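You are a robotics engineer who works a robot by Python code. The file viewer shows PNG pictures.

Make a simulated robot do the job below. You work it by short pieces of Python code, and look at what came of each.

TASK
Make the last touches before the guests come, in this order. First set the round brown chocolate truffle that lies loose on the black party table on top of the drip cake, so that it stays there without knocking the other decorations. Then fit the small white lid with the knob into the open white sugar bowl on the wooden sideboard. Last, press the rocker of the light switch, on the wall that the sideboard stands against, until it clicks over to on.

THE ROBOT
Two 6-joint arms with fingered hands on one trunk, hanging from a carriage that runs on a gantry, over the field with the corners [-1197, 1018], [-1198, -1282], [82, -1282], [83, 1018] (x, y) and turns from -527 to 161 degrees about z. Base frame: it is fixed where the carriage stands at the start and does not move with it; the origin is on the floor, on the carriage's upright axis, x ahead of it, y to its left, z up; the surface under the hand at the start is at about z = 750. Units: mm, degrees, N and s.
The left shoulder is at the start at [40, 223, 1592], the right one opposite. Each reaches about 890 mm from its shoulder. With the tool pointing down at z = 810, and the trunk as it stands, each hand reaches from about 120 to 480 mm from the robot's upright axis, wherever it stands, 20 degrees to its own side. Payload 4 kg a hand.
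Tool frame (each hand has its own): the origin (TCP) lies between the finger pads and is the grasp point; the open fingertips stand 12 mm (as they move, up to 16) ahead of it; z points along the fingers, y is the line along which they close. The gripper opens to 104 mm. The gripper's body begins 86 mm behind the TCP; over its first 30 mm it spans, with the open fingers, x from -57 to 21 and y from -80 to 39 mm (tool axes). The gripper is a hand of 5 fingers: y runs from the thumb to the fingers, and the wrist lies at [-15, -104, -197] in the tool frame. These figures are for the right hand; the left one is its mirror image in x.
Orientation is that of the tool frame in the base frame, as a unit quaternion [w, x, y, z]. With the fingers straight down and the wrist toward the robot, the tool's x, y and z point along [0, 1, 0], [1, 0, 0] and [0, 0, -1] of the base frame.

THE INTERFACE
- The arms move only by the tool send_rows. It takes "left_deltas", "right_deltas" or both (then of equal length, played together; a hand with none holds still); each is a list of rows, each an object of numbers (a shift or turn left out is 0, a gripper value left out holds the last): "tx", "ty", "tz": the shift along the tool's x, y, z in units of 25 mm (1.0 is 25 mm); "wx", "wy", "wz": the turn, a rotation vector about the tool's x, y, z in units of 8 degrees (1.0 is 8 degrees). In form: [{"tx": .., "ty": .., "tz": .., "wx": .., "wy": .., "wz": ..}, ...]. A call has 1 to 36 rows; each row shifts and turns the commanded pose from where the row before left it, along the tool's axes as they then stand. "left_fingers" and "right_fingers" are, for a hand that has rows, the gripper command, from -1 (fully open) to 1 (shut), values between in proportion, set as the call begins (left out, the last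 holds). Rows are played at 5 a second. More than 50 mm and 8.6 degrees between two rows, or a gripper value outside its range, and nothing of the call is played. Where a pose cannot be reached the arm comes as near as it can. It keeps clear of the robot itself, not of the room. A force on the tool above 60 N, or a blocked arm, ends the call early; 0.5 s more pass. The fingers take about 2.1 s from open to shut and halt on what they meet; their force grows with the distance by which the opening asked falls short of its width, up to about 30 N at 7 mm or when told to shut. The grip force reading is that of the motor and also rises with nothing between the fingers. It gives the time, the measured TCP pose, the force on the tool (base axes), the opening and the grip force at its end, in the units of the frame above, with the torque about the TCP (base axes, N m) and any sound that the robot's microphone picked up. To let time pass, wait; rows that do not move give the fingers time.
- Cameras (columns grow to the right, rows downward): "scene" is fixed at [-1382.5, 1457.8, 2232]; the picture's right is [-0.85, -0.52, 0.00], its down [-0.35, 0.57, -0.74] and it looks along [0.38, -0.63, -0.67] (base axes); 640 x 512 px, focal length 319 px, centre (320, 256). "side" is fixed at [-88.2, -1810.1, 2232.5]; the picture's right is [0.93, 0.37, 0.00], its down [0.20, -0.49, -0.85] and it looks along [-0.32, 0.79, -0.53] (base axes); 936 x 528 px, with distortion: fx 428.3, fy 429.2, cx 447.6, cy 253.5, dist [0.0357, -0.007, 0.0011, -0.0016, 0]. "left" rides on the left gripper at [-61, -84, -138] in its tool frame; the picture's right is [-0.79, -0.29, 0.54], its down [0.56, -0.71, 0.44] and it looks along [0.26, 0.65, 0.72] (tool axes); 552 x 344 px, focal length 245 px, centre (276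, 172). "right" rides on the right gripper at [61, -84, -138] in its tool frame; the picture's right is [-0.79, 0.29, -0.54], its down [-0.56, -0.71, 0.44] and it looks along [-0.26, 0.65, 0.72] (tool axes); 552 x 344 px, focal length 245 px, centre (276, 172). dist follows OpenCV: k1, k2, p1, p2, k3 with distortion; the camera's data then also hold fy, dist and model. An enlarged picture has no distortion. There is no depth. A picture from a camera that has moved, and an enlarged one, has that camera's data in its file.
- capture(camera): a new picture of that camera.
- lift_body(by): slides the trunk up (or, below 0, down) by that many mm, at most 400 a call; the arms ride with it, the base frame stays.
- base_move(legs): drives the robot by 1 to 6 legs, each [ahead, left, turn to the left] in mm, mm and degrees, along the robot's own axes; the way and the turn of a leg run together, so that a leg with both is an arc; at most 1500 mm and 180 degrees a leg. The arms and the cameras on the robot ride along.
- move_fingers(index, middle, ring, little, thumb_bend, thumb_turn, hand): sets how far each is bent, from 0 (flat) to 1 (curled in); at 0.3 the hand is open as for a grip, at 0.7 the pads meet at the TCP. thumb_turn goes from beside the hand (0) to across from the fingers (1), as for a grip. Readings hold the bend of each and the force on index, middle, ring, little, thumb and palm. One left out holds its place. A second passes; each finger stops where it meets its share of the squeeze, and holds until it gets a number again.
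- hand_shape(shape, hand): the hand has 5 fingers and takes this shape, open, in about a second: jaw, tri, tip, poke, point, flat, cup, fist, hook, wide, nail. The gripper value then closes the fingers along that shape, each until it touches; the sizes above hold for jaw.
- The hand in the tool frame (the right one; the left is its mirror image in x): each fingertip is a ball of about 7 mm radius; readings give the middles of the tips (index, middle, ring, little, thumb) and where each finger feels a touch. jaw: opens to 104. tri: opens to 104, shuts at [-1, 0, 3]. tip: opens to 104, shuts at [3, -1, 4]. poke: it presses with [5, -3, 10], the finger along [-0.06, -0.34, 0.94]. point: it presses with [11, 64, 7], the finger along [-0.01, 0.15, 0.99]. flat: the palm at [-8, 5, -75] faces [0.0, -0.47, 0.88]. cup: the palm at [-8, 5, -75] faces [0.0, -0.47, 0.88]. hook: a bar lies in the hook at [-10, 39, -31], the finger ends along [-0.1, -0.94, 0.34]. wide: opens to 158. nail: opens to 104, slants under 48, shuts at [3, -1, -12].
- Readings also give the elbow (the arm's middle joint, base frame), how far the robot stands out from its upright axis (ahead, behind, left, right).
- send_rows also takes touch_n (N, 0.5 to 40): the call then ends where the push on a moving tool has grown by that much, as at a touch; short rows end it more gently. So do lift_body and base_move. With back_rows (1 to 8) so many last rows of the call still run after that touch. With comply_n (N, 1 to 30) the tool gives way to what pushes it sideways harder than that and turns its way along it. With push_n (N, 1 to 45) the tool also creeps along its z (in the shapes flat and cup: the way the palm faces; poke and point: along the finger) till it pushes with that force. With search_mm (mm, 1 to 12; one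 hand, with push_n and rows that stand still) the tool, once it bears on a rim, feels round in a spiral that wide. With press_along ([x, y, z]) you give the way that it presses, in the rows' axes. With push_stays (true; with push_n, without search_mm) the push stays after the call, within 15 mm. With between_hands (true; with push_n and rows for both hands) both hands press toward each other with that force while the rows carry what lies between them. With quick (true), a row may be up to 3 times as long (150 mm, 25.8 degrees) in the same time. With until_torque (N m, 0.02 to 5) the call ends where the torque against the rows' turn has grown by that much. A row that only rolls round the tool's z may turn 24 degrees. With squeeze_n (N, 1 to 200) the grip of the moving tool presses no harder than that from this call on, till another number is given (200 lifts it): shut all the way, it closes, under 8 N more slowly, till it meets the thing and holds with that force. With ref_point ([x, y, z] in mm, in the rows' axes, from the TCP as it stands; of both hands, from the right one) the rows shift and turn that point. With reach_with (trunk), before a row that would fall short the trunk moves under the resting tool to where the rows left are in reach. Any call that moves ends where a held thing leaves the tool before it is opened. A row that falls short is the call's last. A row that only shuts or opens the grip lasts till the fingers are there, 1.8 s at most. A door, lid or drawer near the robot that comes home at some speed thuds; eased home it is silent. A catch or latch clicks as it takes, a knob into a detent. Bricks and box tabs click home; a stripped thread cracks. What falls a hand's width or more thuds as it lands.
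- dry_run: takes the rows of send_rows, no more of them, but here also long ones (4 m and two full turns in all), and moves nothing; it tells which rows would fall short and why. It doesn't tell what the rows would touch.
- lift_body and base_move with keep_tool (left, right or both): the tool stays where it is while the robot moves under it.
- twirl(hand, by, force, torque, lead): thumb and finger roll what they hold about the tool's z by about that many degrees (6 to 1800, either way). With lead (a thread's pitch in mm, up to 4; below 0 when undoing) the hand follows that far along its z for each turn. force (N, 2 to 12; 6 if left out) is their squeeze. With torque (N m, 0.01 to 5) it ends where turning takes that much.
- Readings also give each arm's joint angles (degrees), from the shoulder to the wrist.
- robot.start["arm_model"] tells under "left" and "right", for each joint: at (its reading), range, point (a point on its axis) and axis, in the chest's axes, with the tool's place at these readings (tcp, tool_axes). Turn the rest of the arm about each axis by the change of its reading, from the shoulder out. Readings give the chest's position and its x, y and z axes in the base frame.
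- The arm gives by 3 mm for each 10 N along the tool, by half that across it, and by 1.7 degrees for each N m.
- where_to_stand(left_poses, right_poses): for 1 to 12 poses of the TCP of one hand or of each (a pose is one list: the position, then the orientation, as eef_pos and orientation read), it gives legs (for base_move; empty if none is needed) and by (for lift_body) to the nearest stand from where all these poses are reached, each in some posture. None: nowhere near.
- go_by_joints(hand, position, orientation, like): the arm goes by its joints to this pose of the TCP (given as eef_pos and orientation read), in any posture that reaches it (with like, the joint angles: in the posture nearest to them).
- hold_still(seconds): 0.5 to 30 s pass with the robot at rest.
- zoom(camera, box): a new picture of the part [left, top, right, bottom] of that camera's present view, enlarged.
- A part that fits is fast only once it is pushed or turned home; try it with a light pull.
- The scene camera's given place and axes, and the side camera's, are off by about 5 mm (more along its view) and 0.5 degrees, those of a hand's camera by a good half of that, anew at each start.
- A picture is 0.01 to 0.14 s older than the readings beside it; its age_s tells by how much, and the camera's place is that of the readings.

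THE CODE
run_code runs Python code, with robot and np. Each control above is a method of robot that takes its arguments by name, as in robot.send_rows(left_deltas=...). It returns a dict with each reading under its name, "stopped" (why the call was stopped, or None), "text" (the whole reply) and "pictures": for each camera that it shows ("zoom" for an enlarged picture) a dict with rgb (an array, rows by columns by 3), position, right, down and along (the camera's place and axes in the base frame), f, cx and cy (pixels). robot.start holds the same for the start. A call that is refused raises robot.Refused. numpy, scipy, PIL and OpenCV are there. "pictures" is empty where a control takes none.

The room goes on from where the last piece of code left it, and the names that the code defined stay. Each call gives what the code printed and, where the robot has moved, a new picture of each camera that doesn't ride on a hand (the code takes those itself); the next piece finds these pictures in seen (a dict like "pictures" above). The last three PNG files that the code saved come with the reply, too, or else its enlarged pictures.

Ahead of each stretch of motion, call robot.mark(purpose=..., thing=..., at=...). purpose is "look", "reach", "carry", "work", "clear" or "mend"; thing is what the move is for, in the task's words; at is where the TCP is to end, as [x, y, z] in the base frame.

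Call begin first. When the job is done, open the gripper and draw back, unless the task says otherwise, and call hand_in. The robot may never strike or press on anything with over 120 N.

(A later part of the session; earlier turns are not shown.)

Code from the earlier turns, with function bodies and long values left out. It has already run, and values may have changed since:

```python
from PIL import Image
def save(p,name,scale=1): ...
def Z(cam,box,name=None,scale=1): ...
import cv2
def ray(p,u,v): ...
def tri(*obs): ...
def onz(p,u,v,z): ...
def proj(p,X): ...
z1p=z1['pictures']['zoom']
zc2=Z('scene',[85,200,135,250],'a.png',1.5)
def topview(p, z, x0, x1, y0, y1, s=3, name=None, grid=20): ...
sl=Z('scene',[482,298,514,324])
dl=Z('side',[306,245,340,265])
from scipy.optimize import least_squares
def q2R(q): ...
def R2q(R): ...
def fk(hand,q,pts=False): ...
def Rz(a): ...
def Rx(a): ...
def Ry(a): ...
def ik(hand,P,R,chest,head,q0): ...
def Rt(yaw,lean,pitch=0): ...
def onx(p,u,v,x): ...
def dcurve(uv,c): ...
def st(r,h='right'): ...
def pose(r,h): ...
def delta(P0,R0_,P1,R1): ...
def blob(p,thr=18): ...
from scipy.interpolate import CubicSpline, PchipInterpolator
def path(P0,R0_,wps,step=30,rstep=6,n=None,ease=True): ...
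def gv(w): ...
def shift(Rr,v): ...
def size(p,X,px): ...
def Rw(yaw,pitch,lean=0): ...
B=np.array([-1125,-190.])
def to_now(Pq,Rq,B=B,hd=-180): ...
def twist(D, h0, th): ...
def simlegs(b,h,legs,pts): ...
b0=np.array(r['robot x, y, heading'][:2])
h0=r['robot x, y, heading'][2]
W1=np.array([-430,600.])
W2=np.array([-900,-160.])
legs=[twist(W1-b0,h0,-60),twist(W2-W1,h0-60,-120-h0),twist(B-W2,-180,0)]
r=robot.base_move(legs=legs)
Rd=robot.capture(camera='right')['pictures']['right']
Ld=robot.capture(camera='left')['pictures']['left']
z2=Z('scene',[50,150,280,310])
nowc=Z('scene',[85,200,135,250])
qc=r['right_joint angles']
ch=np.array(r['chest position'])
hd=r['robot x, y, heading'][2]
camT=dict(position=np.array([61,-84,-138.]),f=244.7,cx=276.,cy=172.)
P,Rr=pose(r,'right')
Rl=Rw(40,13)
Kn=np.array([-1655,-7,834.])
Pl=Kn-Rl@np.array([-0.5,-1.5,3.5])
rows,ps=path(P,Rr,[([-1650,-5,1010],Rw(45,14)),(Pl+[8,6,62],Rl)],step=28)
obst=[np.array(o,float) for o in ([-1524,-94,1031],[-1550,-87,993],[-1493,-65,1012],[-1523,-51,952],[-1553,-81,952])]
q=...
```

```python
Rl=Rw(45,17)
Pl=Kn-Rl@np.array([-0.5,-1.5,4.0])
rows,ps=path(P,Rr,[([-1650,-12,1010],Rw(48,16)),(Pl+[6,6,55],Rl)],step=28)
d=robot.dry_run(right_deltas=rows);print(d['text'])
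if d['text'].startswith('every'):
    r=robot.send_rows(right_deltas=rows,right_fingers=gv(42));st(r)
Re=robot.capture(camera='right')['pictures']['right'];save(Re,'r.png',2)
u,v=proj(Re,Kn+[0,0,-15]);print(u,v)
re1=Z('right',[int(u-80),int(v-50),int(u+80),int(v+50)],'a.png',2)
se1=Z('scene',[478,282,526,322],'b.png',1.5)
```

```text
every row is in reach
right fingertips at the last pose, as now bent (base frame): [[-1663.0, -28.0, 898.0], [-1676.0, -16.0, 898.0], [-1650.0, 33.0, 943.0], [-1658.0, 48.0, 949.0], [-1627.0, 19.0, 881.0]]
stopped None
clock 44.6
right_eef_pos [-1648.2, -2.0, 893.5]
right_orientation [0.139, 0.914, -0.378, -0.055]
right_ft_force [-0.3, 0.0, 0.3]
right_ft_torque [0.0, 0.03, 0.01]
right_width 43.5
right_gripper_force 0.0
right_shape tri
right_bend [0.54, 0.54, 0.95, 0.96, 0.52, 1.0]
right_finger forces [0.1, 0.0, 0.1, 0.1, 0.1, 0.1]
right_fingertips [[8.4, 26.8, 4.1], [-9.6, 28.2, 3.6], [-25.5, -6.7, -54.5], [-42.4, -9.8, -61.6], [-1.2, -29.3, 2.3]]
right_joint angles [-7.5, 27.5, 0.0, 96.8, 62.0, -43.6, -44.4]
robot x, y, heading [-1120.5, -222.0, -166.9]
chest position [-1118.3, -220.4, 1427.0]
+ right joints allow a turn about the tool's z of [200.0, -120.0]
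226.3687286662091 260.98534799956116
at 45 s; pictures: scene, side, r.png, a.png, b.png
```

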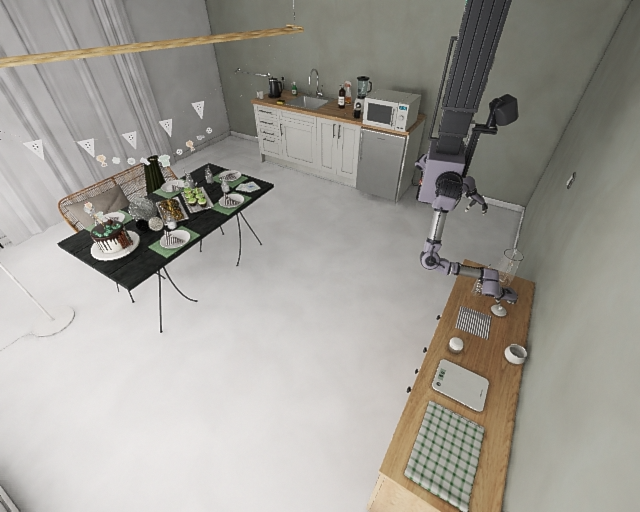

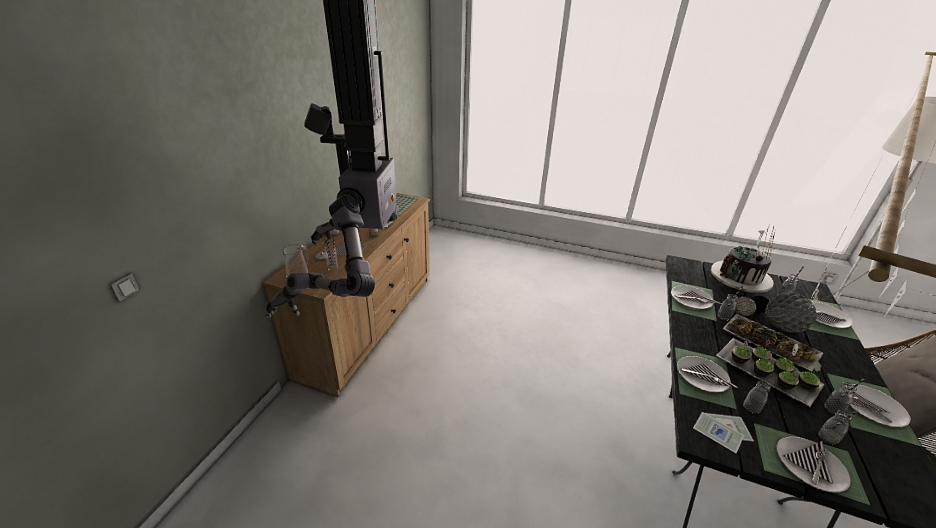

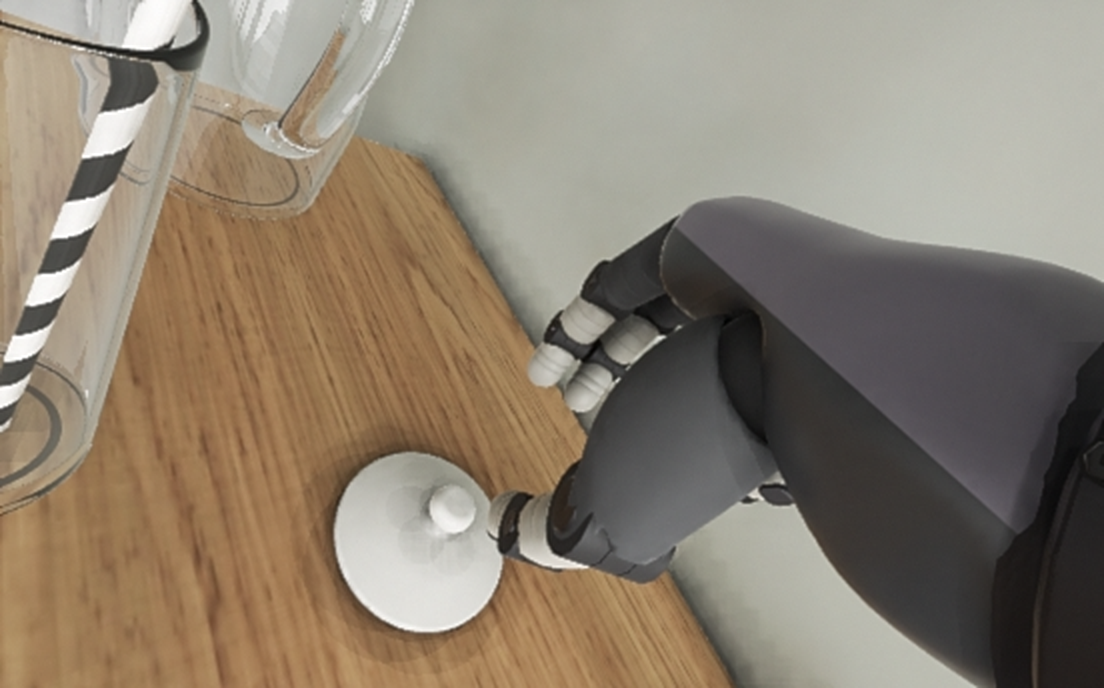

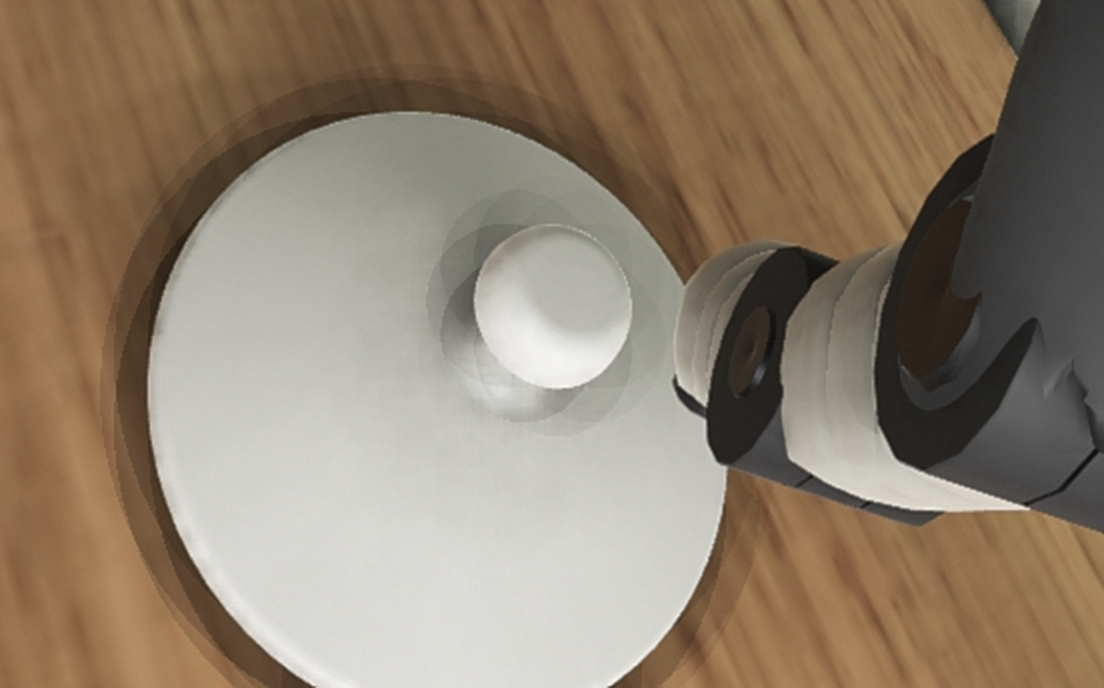

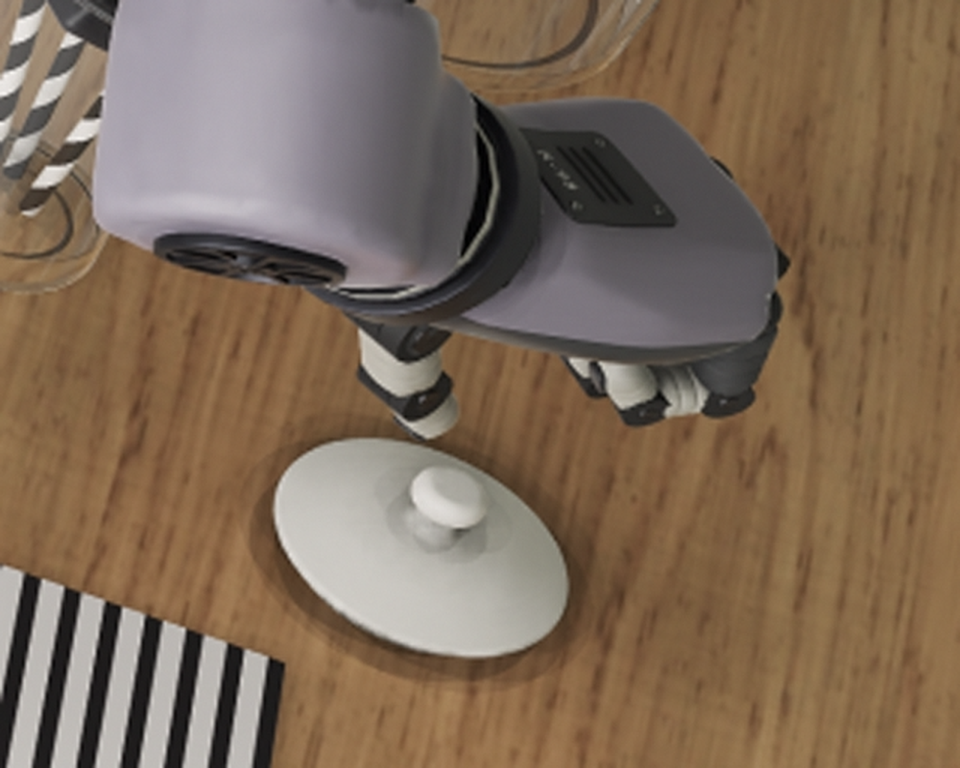

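```python
def circfit(xy):
    A=np.c_[2*xy,np.ones(len(xy))];s=np.linalg.lstsq(A,(xy**2).sum(1),rcond=None)[0]
    c=s[:2];R_=np.sqrt(s[2]+c@c);return c.round(2),round(R_,2),round(float(np.std(np.linalg.norm(xy-c,axis=1))),2)
def whitecontour(p,seed,sat=45):
    im=p['rgb'].astype(np.uint8);hsv=cv2.cvtColor(cv2.GaussianBlur(im,(3,3),0),cv2.COLOR_RGB2HSV)
    m=((hsv[...,1]<sat)&(hsv[...,2]>95)).astype(np.uint8);m=cv2.morphologyEx(m,cv2.MORPH_OPEN,np.ones((3,3)))
    n,l=cv2.connectedComponents(m);m=(l==l[int(seed[1]),int(seed[0])]).astype(np.uint8)
    c=max(cv2.findContours(m,cv2.RETR_EXTERNAL,cv2.CHAIN_APPROX_NONE)[0],key=len)[:,0].astype(float)+.5
    return c
u,v=proj(Re,Kn+[0,0,-22])
re2=Z('right',[120,215,300,327],'a.png',2)
c=whitecontour(re2,proj(re2,Kn+[10,0,-18]))
th=proj(re2,pose(r,'right')[0]+pose(r,'right')[1]@np.array(r['right_fingertips'][4]))
c=c[(c[:,0]<th[0]-45)|(c[:,1]>th[1]+70)];c=c[c[:,0]<th[0]+5]
for z in (806,812,818): print('hand',z,circfit(np.array([onz(re2,*x,z)[:2] for x in c[::4]])),onz(re1,553/2,306/2,z+22))
cs=whitecontour(sl,(300,260))
print('scene',circfit(np.array([onz(sl,*x,812)[:2] for x in cs[::4]])))
P,Rr=pose(r,'right');tips=np.array(r['right_fingertips'])@Rr.T+P
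bs=np.array([436,415])-proj(se1,tips[4])*1.5;print('bias',bs)
print('knob',tri((re1,553/2,306/2),(se1,*((np.array([449,497])-bs)/1.5))),tri((re1,553/2,306/2),(se1,449/1.5,497/1.5)),tri((re1,553/2,306/2),(dl,444,231)))
print('thumb in hand cam',proj(re1,tips[4])*2,proj(Re,tips[0])*2,proj(Re,tips[1])*2)
print('back edge',onz(Re,430/2,170/2,803),onz(Re,735/2,685/2,803),onz(Re,530/2,335/2,803))
```

```text
hand 806 (array([-1649.71,    -9.9 ]), np.float64(39.63), 1.23) [-1650.6    -9.9   828. ]
hand 812 (array([-1645.64,    -8.34]), np.float64(38.41), 1.18) [-1645.9    -8.1   834. ]
hand 818 (array([-1641.59,    -6.78]), np.float64(37.18), 1.15) [-1641.3    -6.4   840. ]
scene (array([-1657.29,    -8.82]), np.float64(39.58), 0.5)
bias [42.65937629  0.73541196]
knob (array([-1648.2,    -8.8,   829.8]), [0.8, 0.8]) (array([-1655.9,   -12.9,   826.7]), [3.9, 3.9]) (array([-1648.3,    -8.8,   834.2]), [2.0, 2.0])
thumb in hand cam [792.87576122 368.72841878] [547.39271241 377.418826  ] [585.36625247 398.93352097]
back edge [-1800.1  -334.2   803. ] [-1798.8   127.    803. ] [-1802.2  -130.2   803. ]
at 45 s; pictures: a.png
```

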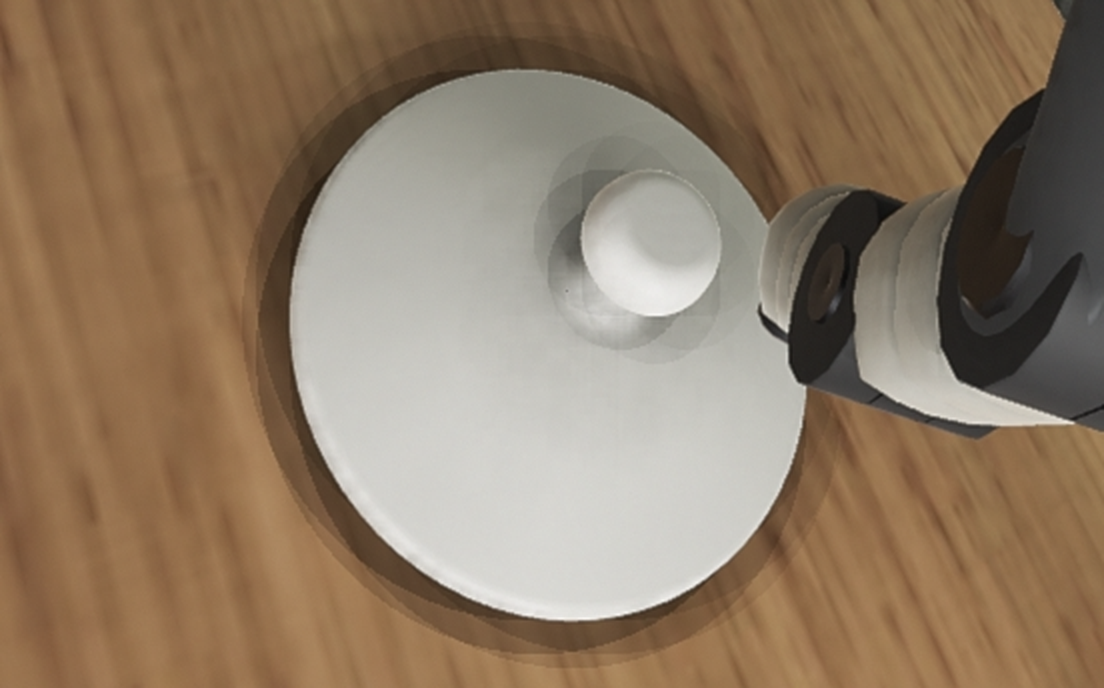

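```python
def rcirc(xy,it=6,k=0.8):
    sel=np.ones(len(xy),bool)
    for i in range(it):
        c_,R_,s=circfit(xy[sel]);e=np.abs(np.linalg.norm(xy-c_,axis=1)-R_);sel=e<max(np.quantile(e,k),0.15)
    return circfit(xy[sel])
for z in (804,808): print('hand',z,rcirc(np.array([onz(re2,*x,z)[:2] for x in c[::2]])))
Kn=np.array([-1649,-9.3,829.5])
Pl=Kn-Rl@np.array([-0.7,-1.5,4.0])
P,Rr=pose(r,'right')
rows,ps=path(P,Rr,[(Pl+[0,0,18],Rl)],n=3,ease=False)
r=robot.send_rows(right_deltas=rows,right_fingers=gv(36))
Rf0=robot.capture(camera='right')['pictures']['right']
u,v=proj(Rf0,Kn);rf0=Z('right',[int(u-60),int(v-38),int(u+60),int(v+38)],'a.png',2)
st(r);print(proj(rf0,Kn)*2)
```

```text
hand 804 (array([-1651.4,   -10.2]), np.float64(40.25), 0.13)
hand 808 (array([-1648.69,    -9.17]), np.float64(39.44), 0.13)
stopped None
clock 45.6
right_eef_pos [-1649.0, -8.8, 850.8]
right_orientation [0.133, 0.914, -0.378, -0.056]
right_ft_force [0.3, -0.2, -0.4]
right_ft_torque [-0.01, 0.01, -0.01]
right_width 38.2
right_gripper_force 0.0
right_shape tri
right_bend [0.56, 0.56, 0.95, 0.96, 0.55, 1.0]
right_finger forces [0.0, 0.1, 0.1, 0.0, 0.0, 0.0]
right_fingertips [[8.1, 25.1, 4.7], [-9.8, 25.0, 3.8], [-25.5, -6.7, -54.5], [-42.2, -10.2, -61.6], [-0.8, -25.7, 2.1]]
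right_joint angles [-4.7, 23.3, 0.0, 88.5, 63.3, -42.4, -52.5]
robot x, y, heading [-1120.5, -222.0, -166.9]
chest position [-1118.2, -220.3, 1427.0]
+ right joints allow a turn about the tool's z of [210.0, -130.0]
[556.61628212 351.54906931]
at 46 s; pictures: scene, side, a.png
```

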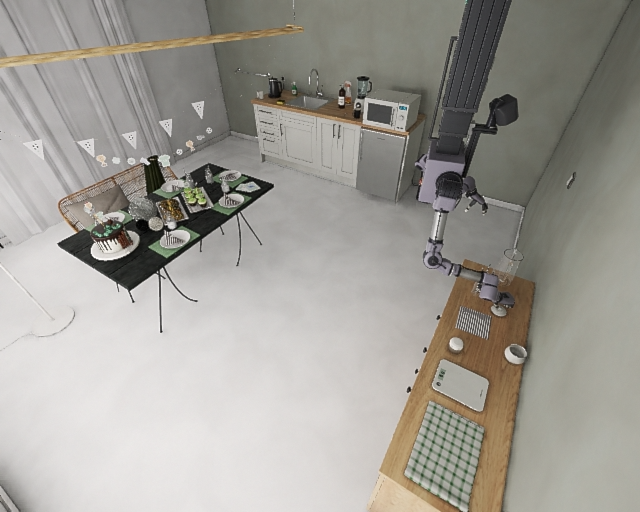

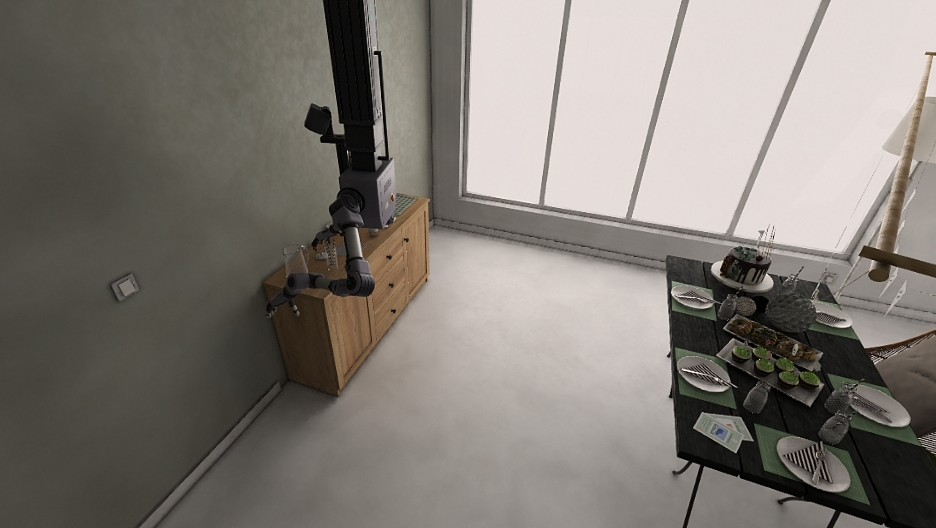

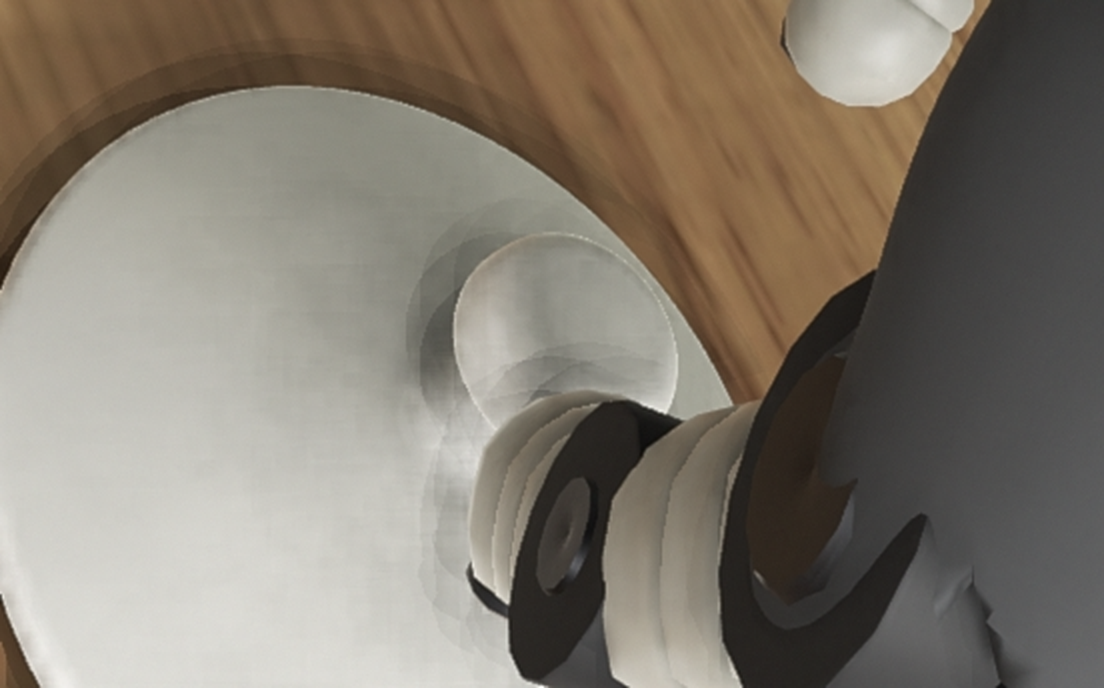

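```python
K2,res=tri((re1,553/2,306/2),(rf0,566/2,346/2));print(K2,res)
Kn=(Kn+K2)/2 if np.linalg.norm(K2-Kn)<5 else Kn
Pl=Kn-Rl@np.array([-0.7,-1.5,4.0]);print(Kn,Pl)
P,Rr=pose(r,'right')
rows,ps=path(P,Rr,[(Pl,Rl)],n=4)
r=robot.send_rows(right_deltas=rows,touch_n=3);st(r)
Rf1=robot.capture(camera='right')['pictures']['right']
rf1=Z('right',[170,150,350,290],'a.png',2)
sf1=Z('scene',[482,292,520,324],'b.png',1.5)
```

```text
[-1646.7    -8.4   833. ] [0.0, 0.0]
[-1647.85    -8.85   831.25] [-1647.54238756    -9.53233705   835.51377658]
stopped None
clock 46.9
right_eef_pos [-1648.2, -10.2, 835.8]
right_orientation [0.137, 0.914, -0.376, -0.058]
right_ft_force [0.4, 0.3, 0.3]
right_ft_torque [-0.04, -0.02, -0.01]
right_width 38.3
right_gripper_force 0.1
right_shape tri
right_bend [0.56, 0.56, 0.95, 0.96, 0.54, 1.0]
right_finger forces [0.0, 0.0, 0.0, 0.0, 0.1, 0.0]
right_fingertips [[8.1, 25.1, 4.7], [-9.8, 25.0, 3.8], [-25.5, -6.7, -54.5], [-42.2, -10.2, -61.6], [-0.8, -25.7, 2.1]]
right_joint angles [-4.0, 22.3, 0.0, 85.3, 65.4, -41.2, -56.5]
robot x, y, heading [-1120.5, -222.0, -166.9]
chest position [-1118.3, -220.4, 1427.0]
+ right joints allow a turn about the tool's z of [210.0, -130.0]
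at 47 s; pictures: scene, side, a.png, b.png
```

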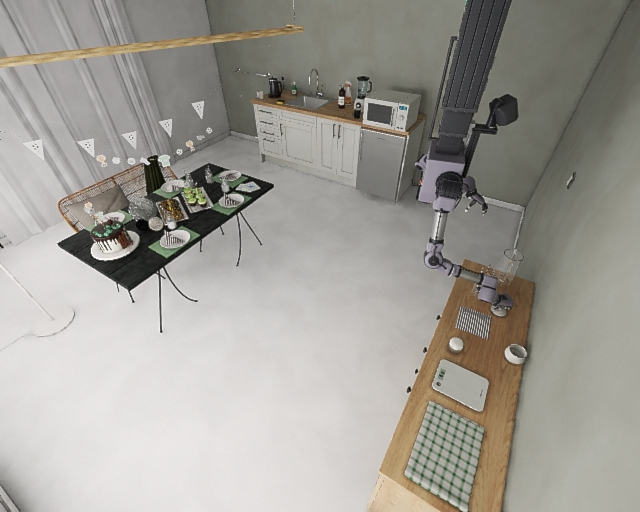

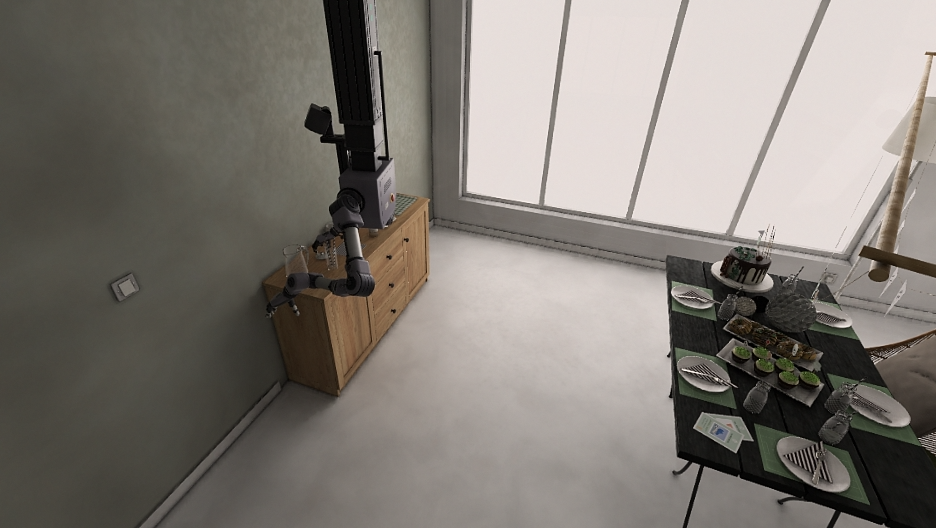

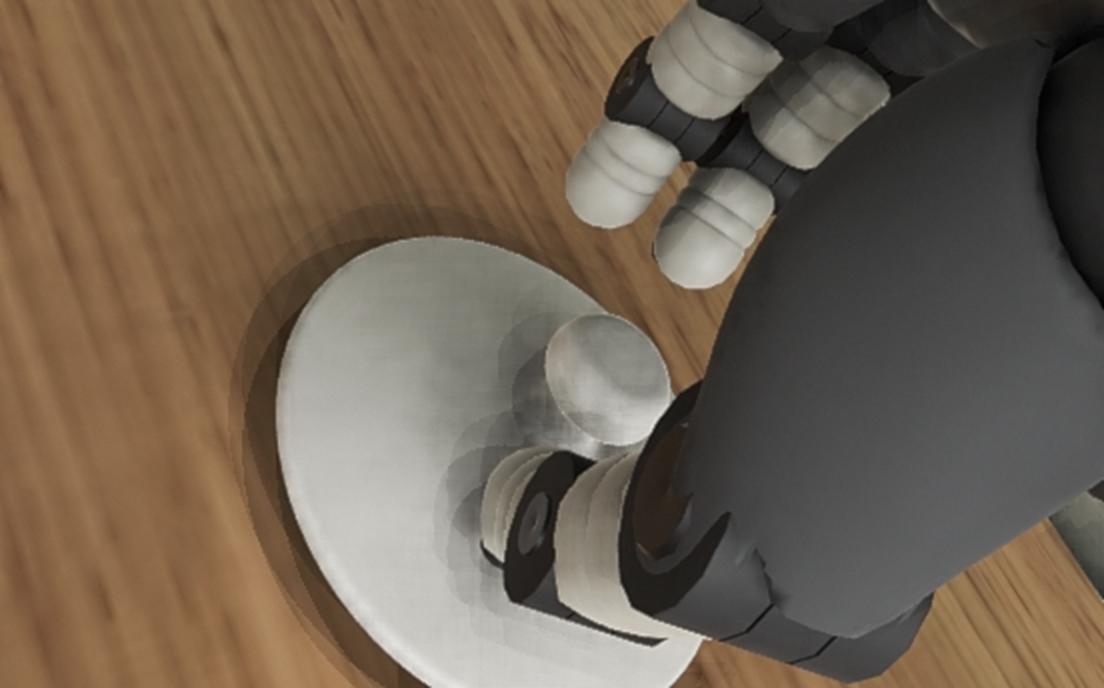

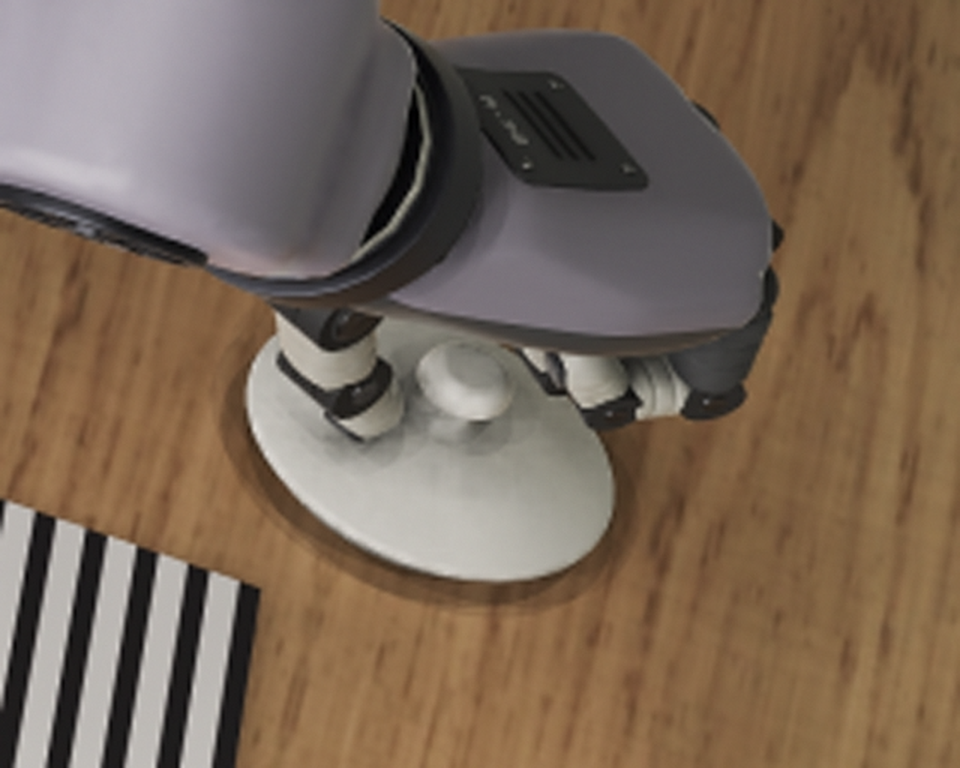

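```python
P,Rr=pose(r,'right')
K3,res=tri((re1,553/2,306/2),(rf1,608/2,379/2));print(K3,res,Rr.T@(K3-P))
print(Rr.T@(Kn-P))
tips=np.array(r['right_fingertips'])@Rr.T+P;print(tips.round(1))
bs=np.array([372,408])-proj(sf1,tips[4])*1.5;print('bias',bs)
K4,res=tri((rf1,608/2,379/2),(sf1,*((np.array([465,382])-bs)/1.5)));print(K4,res,Rr.T@(K4-P))
c=whitecontour(rf1,(190,220));c=c[(c[:,0]<235)|((c[:,1]<156)&(c[:,0]<285))]
for z in (804,808,812): print('hand',z,rcirc(np.array([onz(rf1,*x,z)[:2] for x in c[::2]])))
print([proj(rf1,t)*2 for t in tips[[0,1,4]]])
```

```text
[-1642.5    -7.3   838.4] [0.5, 0.5] [ 1.99877316 -5.03614808 -4.27809752]
[-0.68815178 -2.49179797  3.99560884]
[[-1660.3   -33.9   838.7]
 [-1672.8   -21.1   839.6]
 [-1650.4    23.6   886. ]
 [-1658.4    39.2   891.8]
 [-1631.9     7.4   826.2]]
bias [49.88164659  1.38555627]
[-1648.9    -9.    831.2] [1.7, 1.7] [-1.32811579 -1.69883222  4.29419114]
hand 804 (array([-1656.03,   -11.32]), np.float64(41.62), 0.11)
hand 808 (array([-1652.12,   -10.12]), np.float64(40.42), 0.11)
hand 812 (array([-1648.19,    -8.9 ]), np.float64(39.23), 0.11)
[array([606.01948881, 211.72161366]), array([698.88570642, 270.98467761]), array([551.96828034, 545.3874615 ])]
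at 47 s; pictures: none, as the robot has not moved
```

```python
r=robot.send_rows(right_deltas=[{}],right_fingers=1,squeeze_n=10);st(r)
rf2=Z('right',[170,150,350,290],'a.png',2)
sf2=Z('scene',[482,292,520,324],'b.png',1.5)
```

```text
stopped None
clock 48.5
right_eef_pos [-1648.1, -9.9, 835.9]
right_orientation [0.136, 0.914, -0.377, -0.059]
right_ft_force [-0.3, -0.1, 0.1]
right_ft_torque [0.0, 0.02, -0.01]
right_width 15.1
right_gripper_force 5.0
right_shape tri
right_bend [0.69, 0.65, 0.95, 0.96, 0.61, 1.0]
right_finger forces [0.5, 1.3, 0.1, 0.1, 1.7, 0.0]
right_fingertips [[5.9, 9.4, 4.1], [-10.2, 13.1, 3.3], [-25.5, -6.7, -54.5], [-42.2, -10.2, -61.6], [-0.3, -19.2, 3.5]]
right_joint angles [-4.0, 22.3, 0.0, 85.4, 65.3, -41.3, -56.4]
robot x, y, heading [-1120.5, -222.0, -166.9]
chest position [-1118.3, -220.3, 1427.0]
+ left_mean force [-0.17, -0.15, 0.11]
+ right_mean force [-0.13, -0.14, 0.15]
+ right_touch [[2.4, 4.7, 1.7], [-9.4, 6.6, 1.8], None, None, [-1.2, -11.6, 4.6]]
+ right joints allow a turn about the tool's z of [210.0, -130.0]
at 49 s; pictures: scene, side, a.png, b.png
```

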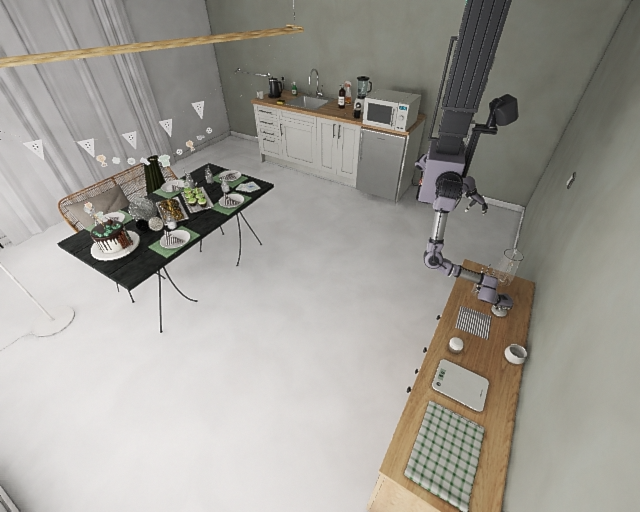

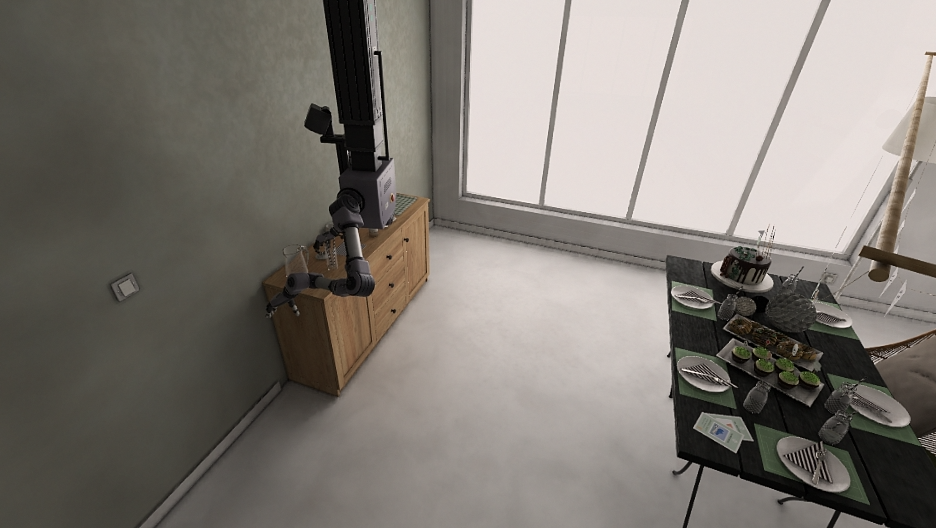

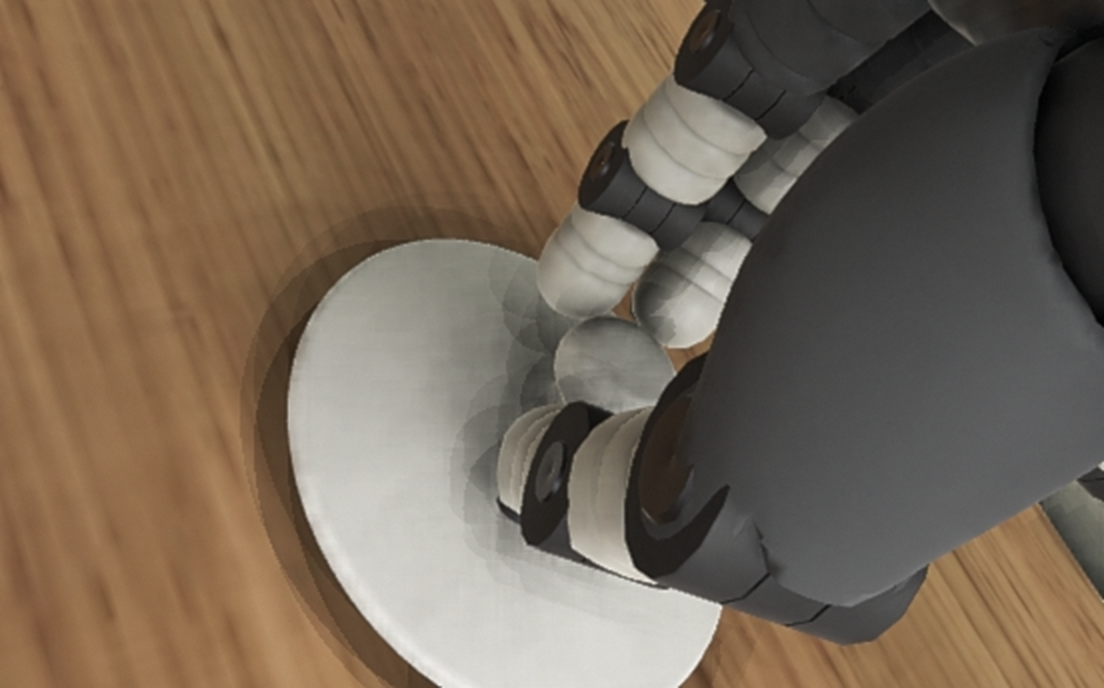

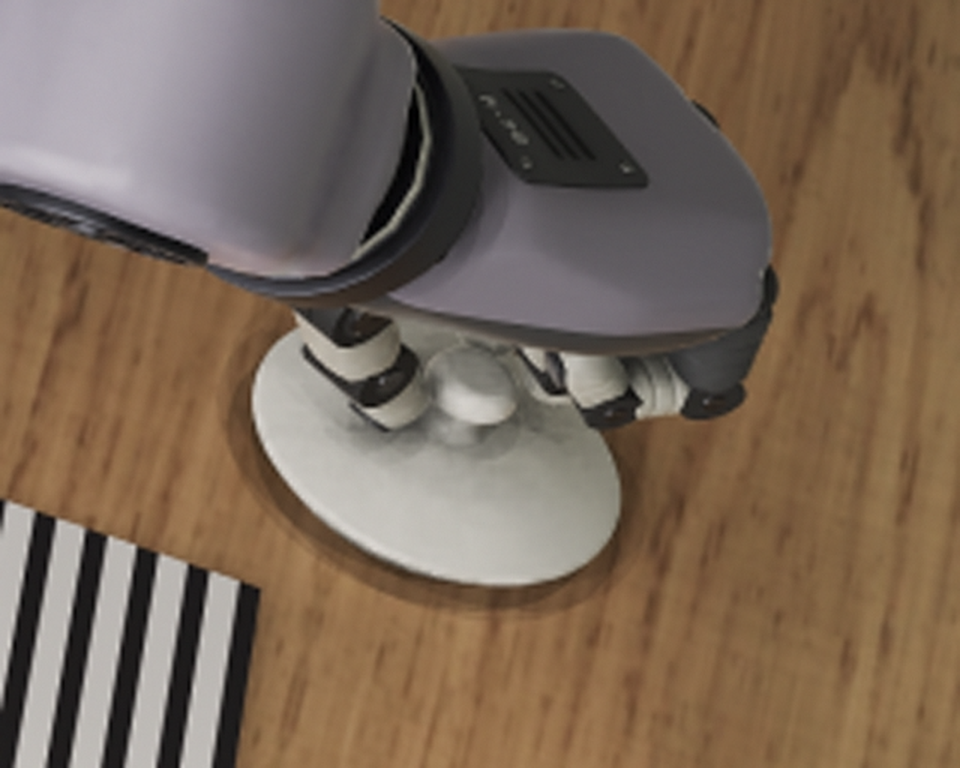

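```python
Rb=Rw(0,17)
Bw=np.array([-1755.5,263.5,865.])
robot.mark(purpose='carry',thing='small white lid with the knob',at=[-1755,263,893])
P,Rr=pose(r,'right');Plid0,Rlid0=P.copy(),Rr.copy()
rows=[{},{}]+[shift(Rr,[0,0,4]),shift(Rr,[0,0,8])]
P1=P+[0,0,12]
rows2,ps=path(P1,Rr,[(P+[0,4,45],Rr),([-1685,110,945],Rw(26,17)),([-1740,262,975],Rb)],step=28,rstep=5)
rows+=rows2
d=robot.dry_run(right_deltas=rows);print(len(rows),d['text'])
if d['text'].startswith('every'):
    r=robot.send_rows(right_deltas=rows);st(r)
Rg1=robot.capture(camera='right')['pictures']['right'];save(Rg1,'r.png',2)
rg1=Z('right',[110,170,350,344],'a.png',2)
sg1=Z('scene',[488,315,548,372],'b.png',1.5)
```

```text
18 every row is in reach
right fingertips at the last pose, as now bent (base frame): [[-1748.0, 257.0, 972.0], [-1752.0, 273.0, 973.0], [-1715.0, 289.0, 1025.0], [-1710.0, 305.0, 1030.0], [-1721.0, 263.0, 965.0]]
stopped None
clock 52.6
right_eef_pos [-1738.4, 261.5, 972.5]
right_orientation [0.106, 0.7, -0.699, -0.103]
right_ft_force [-0.7, 1.2, 0.1]
right_ft_torque [0.0, -0.02, -0.02]
right_width 12.5
right_gripper_force 9.4
right_shape tri
right_bend [0.7, 0.66, 1.0, 1.0, 0.63, 1.0]
right_finger forces [2.3, 6.5, 0.0, 0.0, 8.3, 0.0]
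right_fingertips [[5.6, 7.5, 3.2], [-10.1, 12.3, 3.8], [-27.2, -3.8, -65.2], [-42.9, -6.0, -70.8], [-0.2, -15.1, 3.3]]
right_joint angles [-6.5, 47.9, 0.0, 82.7, 34.9, -25.5, 17.3]
robot x, y, heading [-1120.5, -222.0, -166.9]
chest position [-1118.4, -220.4, 1427.0]
+ right_touch [[1.7, 3.8, 2.2], [-9.1, 7.1, 3.5], None, None, [-1.8, -11.0, 3.7]]
+ right joints allow a turn about the tool's z of [160.0, -10.0]
at 53 s; pictures: scene, side, r.png, a.png, b.png
```

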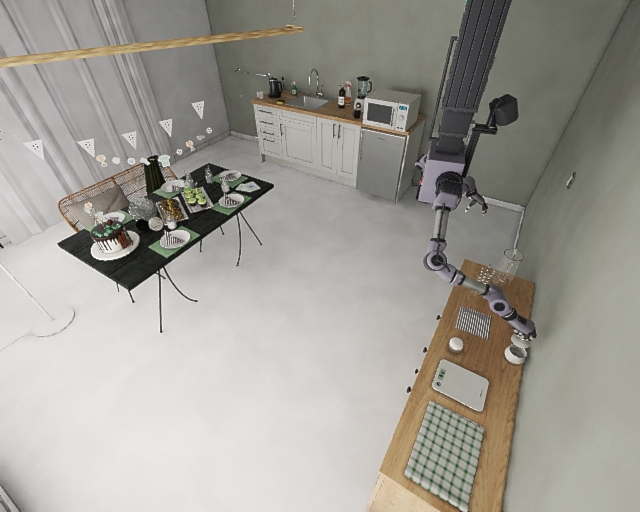

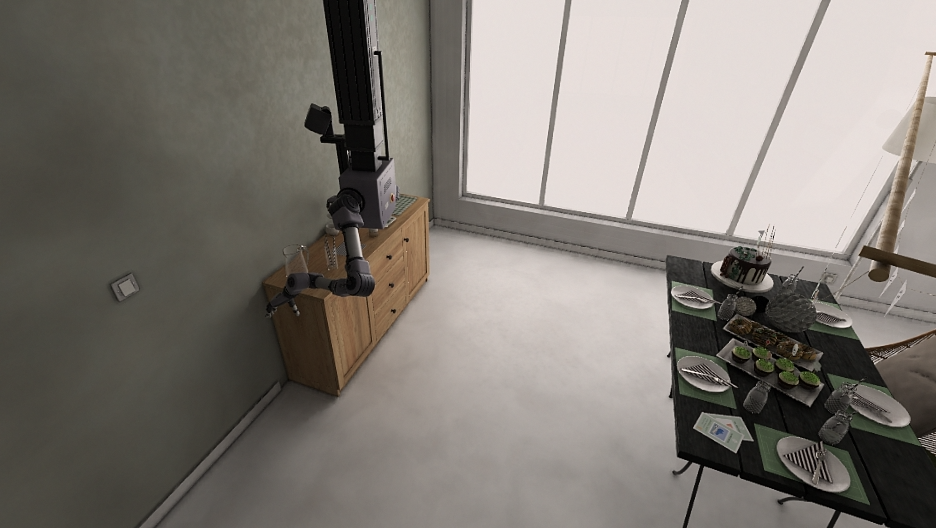

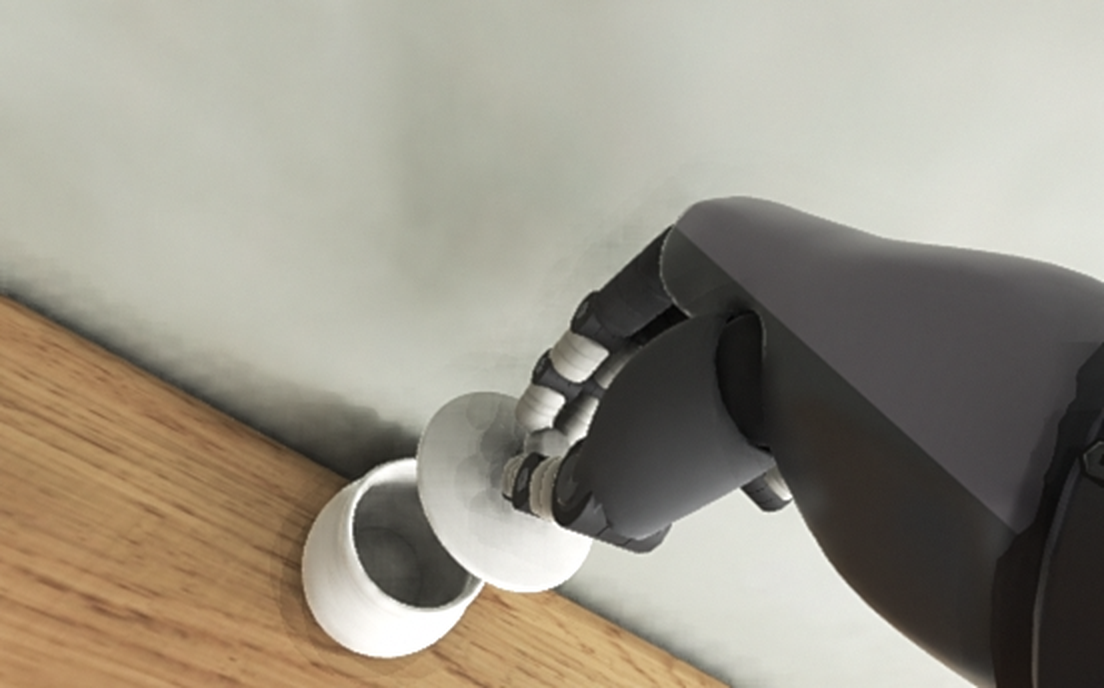

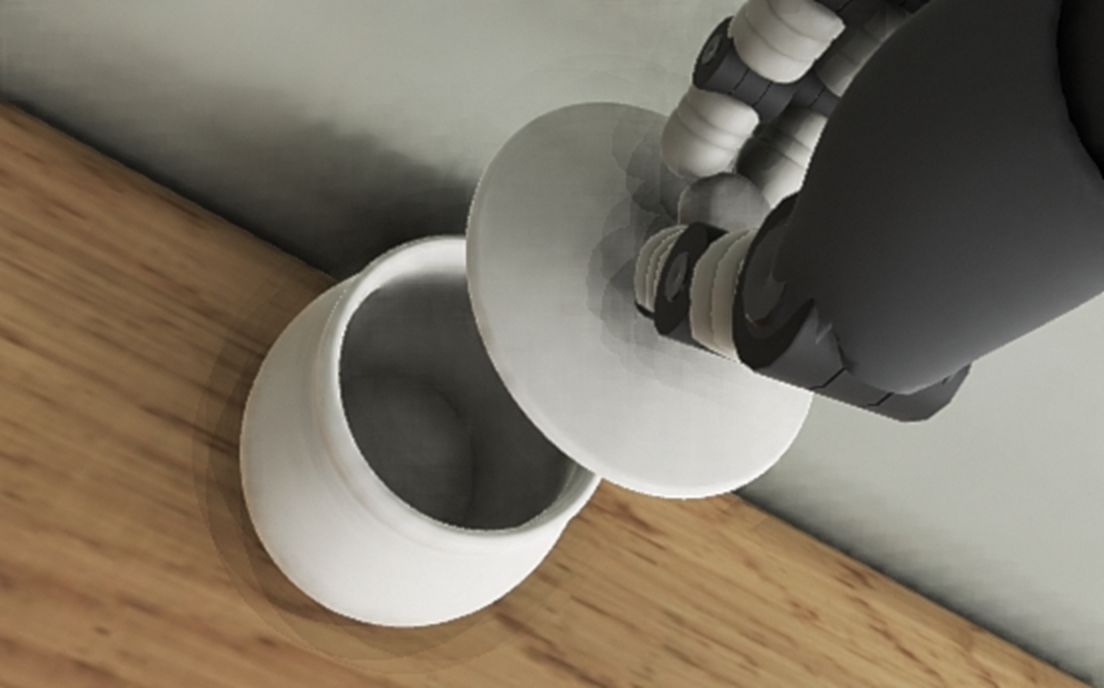

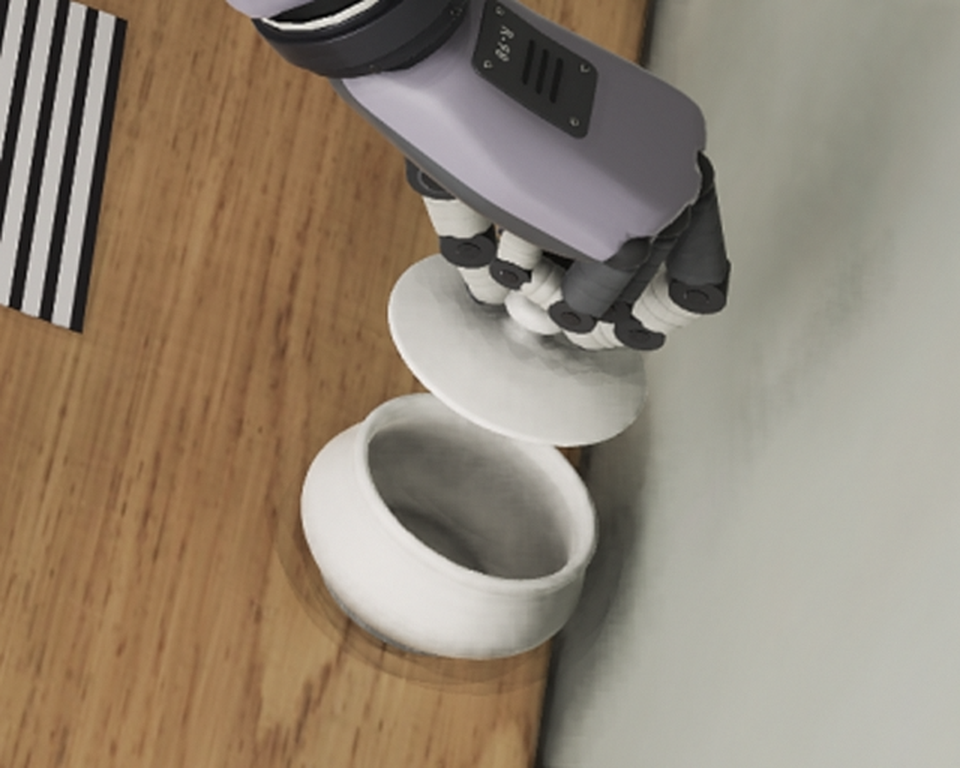

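```python
def refine(p,pts,rad=5):
    # snap rough contour points to the strongest edge along the local normal
    g=cv2.GaussianBlur(p['rgb'].astype(np.float32),(0,0),0.8)
    pts=np.array(pts,float);t=np.r_[0,np.cumsum(np.linalg.norm(np.diff(pts,axis=0),axis=1))]
    cs=CubicSpline(t,pts);out=[]
    from scipy.ndimage import map_coordinates
    for s in np.arange(0,t[-1],3):
        x=cs(s);d=cs(s,1);n=np.array([-d[1],d[0]])/np.linalg.norm(d)
        k=np.arange(-rad,rad+.01,.25);xy=x+k[:,None]*n-.5
        v=np.stack([map_coordinates(g[...,c],[xy[:,1],xy[:,0]],order=1) for c in range(3)],1)
        gr=np.linalg.norm(np.gradient(v,axis=0),axis=1);out.append(x+k[np.argmax(gr)]*n)
    return np.array(out)
def fit3d(obs,C0,Rad,fixn=False):
    rays=[ray(p,*x) for p,c in obs for x in c];O=np.array([a for a,b in rays]);D=np.array([b for a,b in rays])
    def f(x):
        n=np.array([x[3],x[4],1.]) if not fixn else np.array([0,0,1.]);n/=np.linalg.norm(n)
        t=((x[:3]-O)@n)/(D@n);X=O+D*t[:,None]
        return np.linalg.norm(X-x[:3],axis=1)-Rad
    s=least_squares(f,np.r_[C0,0,0],loss='soft_l1',f_scale=.2)
    return s.x[:3].round(2),np.degrees(s.x[3:]).round(1),round(float(np.median(np.abs(s.fun))),3)
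P,Rr=pose(r,'right')
cl=refine(rg1,np.array([(655,112),(600,102),(540,118),(490,168),(468,240),(478,320),(515,400),(580,465),(680,498),(760,478),(800,432),(811,400)])/2,3)
print('held',fit3d([(rg1,cl)],P+[0,0,-26],39.3))
c0=refine(rf2,np.array([(530,258),(450,239),(380,250),(320,305),(289,400),(300,500),(345,595),(430,680)])/2,3)
c0b=refine(rf2,np.array([(690,675),(712,640),(720,612)])/2,3)
f0=fit3d([(rf2,np.vstack([c0,c0b]))],Plid0+[0,0,-26],39.3);print('on table',f0,Rlid0.T@(f0[0]-Plid0))
f1=fit3d([(rg1,cl)],P+[0,0,-26],39.3);print(Rr.T@(f1[0]-P),f1[0]-P)
csn=refine(sg1,np.array([(440,255),(405,270),(389,310),(400,355),(440,402),(500,434),(570,446),(625,430),(646,392),(642,360)])/1.5,3)
print('scene lid',fit3d([(sg1,csn)],P+[0,0,-26],39.5))
print('scene lid table',fit3d([(sl,cs[::4])],np.array([-1657,-9,812.]),39.5))
a=topview(rg1,865,-1820,-1690,200,330,5,grid=10);b=topview(sg1,865,-1820,-1690,200,330,5,grid=10)
Image.fromarray(np.hstack([a,b])).save('a.png')
print('edge',[onz(Rg1,u/2,v/2,801) for u,v in ((0,294),(345,478),(555,592),(730,686))])
```

```text
held (array([-1741.04,   268.06,   943.91]), array([ 5.3, -0.6]), 0.058)
on table (array([-1651.5 ,    -9.38,   809.79]), array([1.2, 0.3]), 0.032) [-2.63758652 -5.71965657 25.57129575]
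[-6.67924678 -5.8361489  28.08412948] [ -2.64   6.56 -28.59]
scene lid (array([-1749.54,   256.21,   936.69]), array([4.3, 1.8]), 0.091)
scene lid table (array([-1661.44,   -30.94,   790.58]), array([0.7, 1.6]), 0.151)
edge [array([-1804.1,    29.4,   801. ]), array([-1805.2,   224.4,   801. ]), array([-1804.8,   387.1,   801. ]), array([-1805. ,   561.1,   801. ])]
at 53 s; pictures: a.png
```

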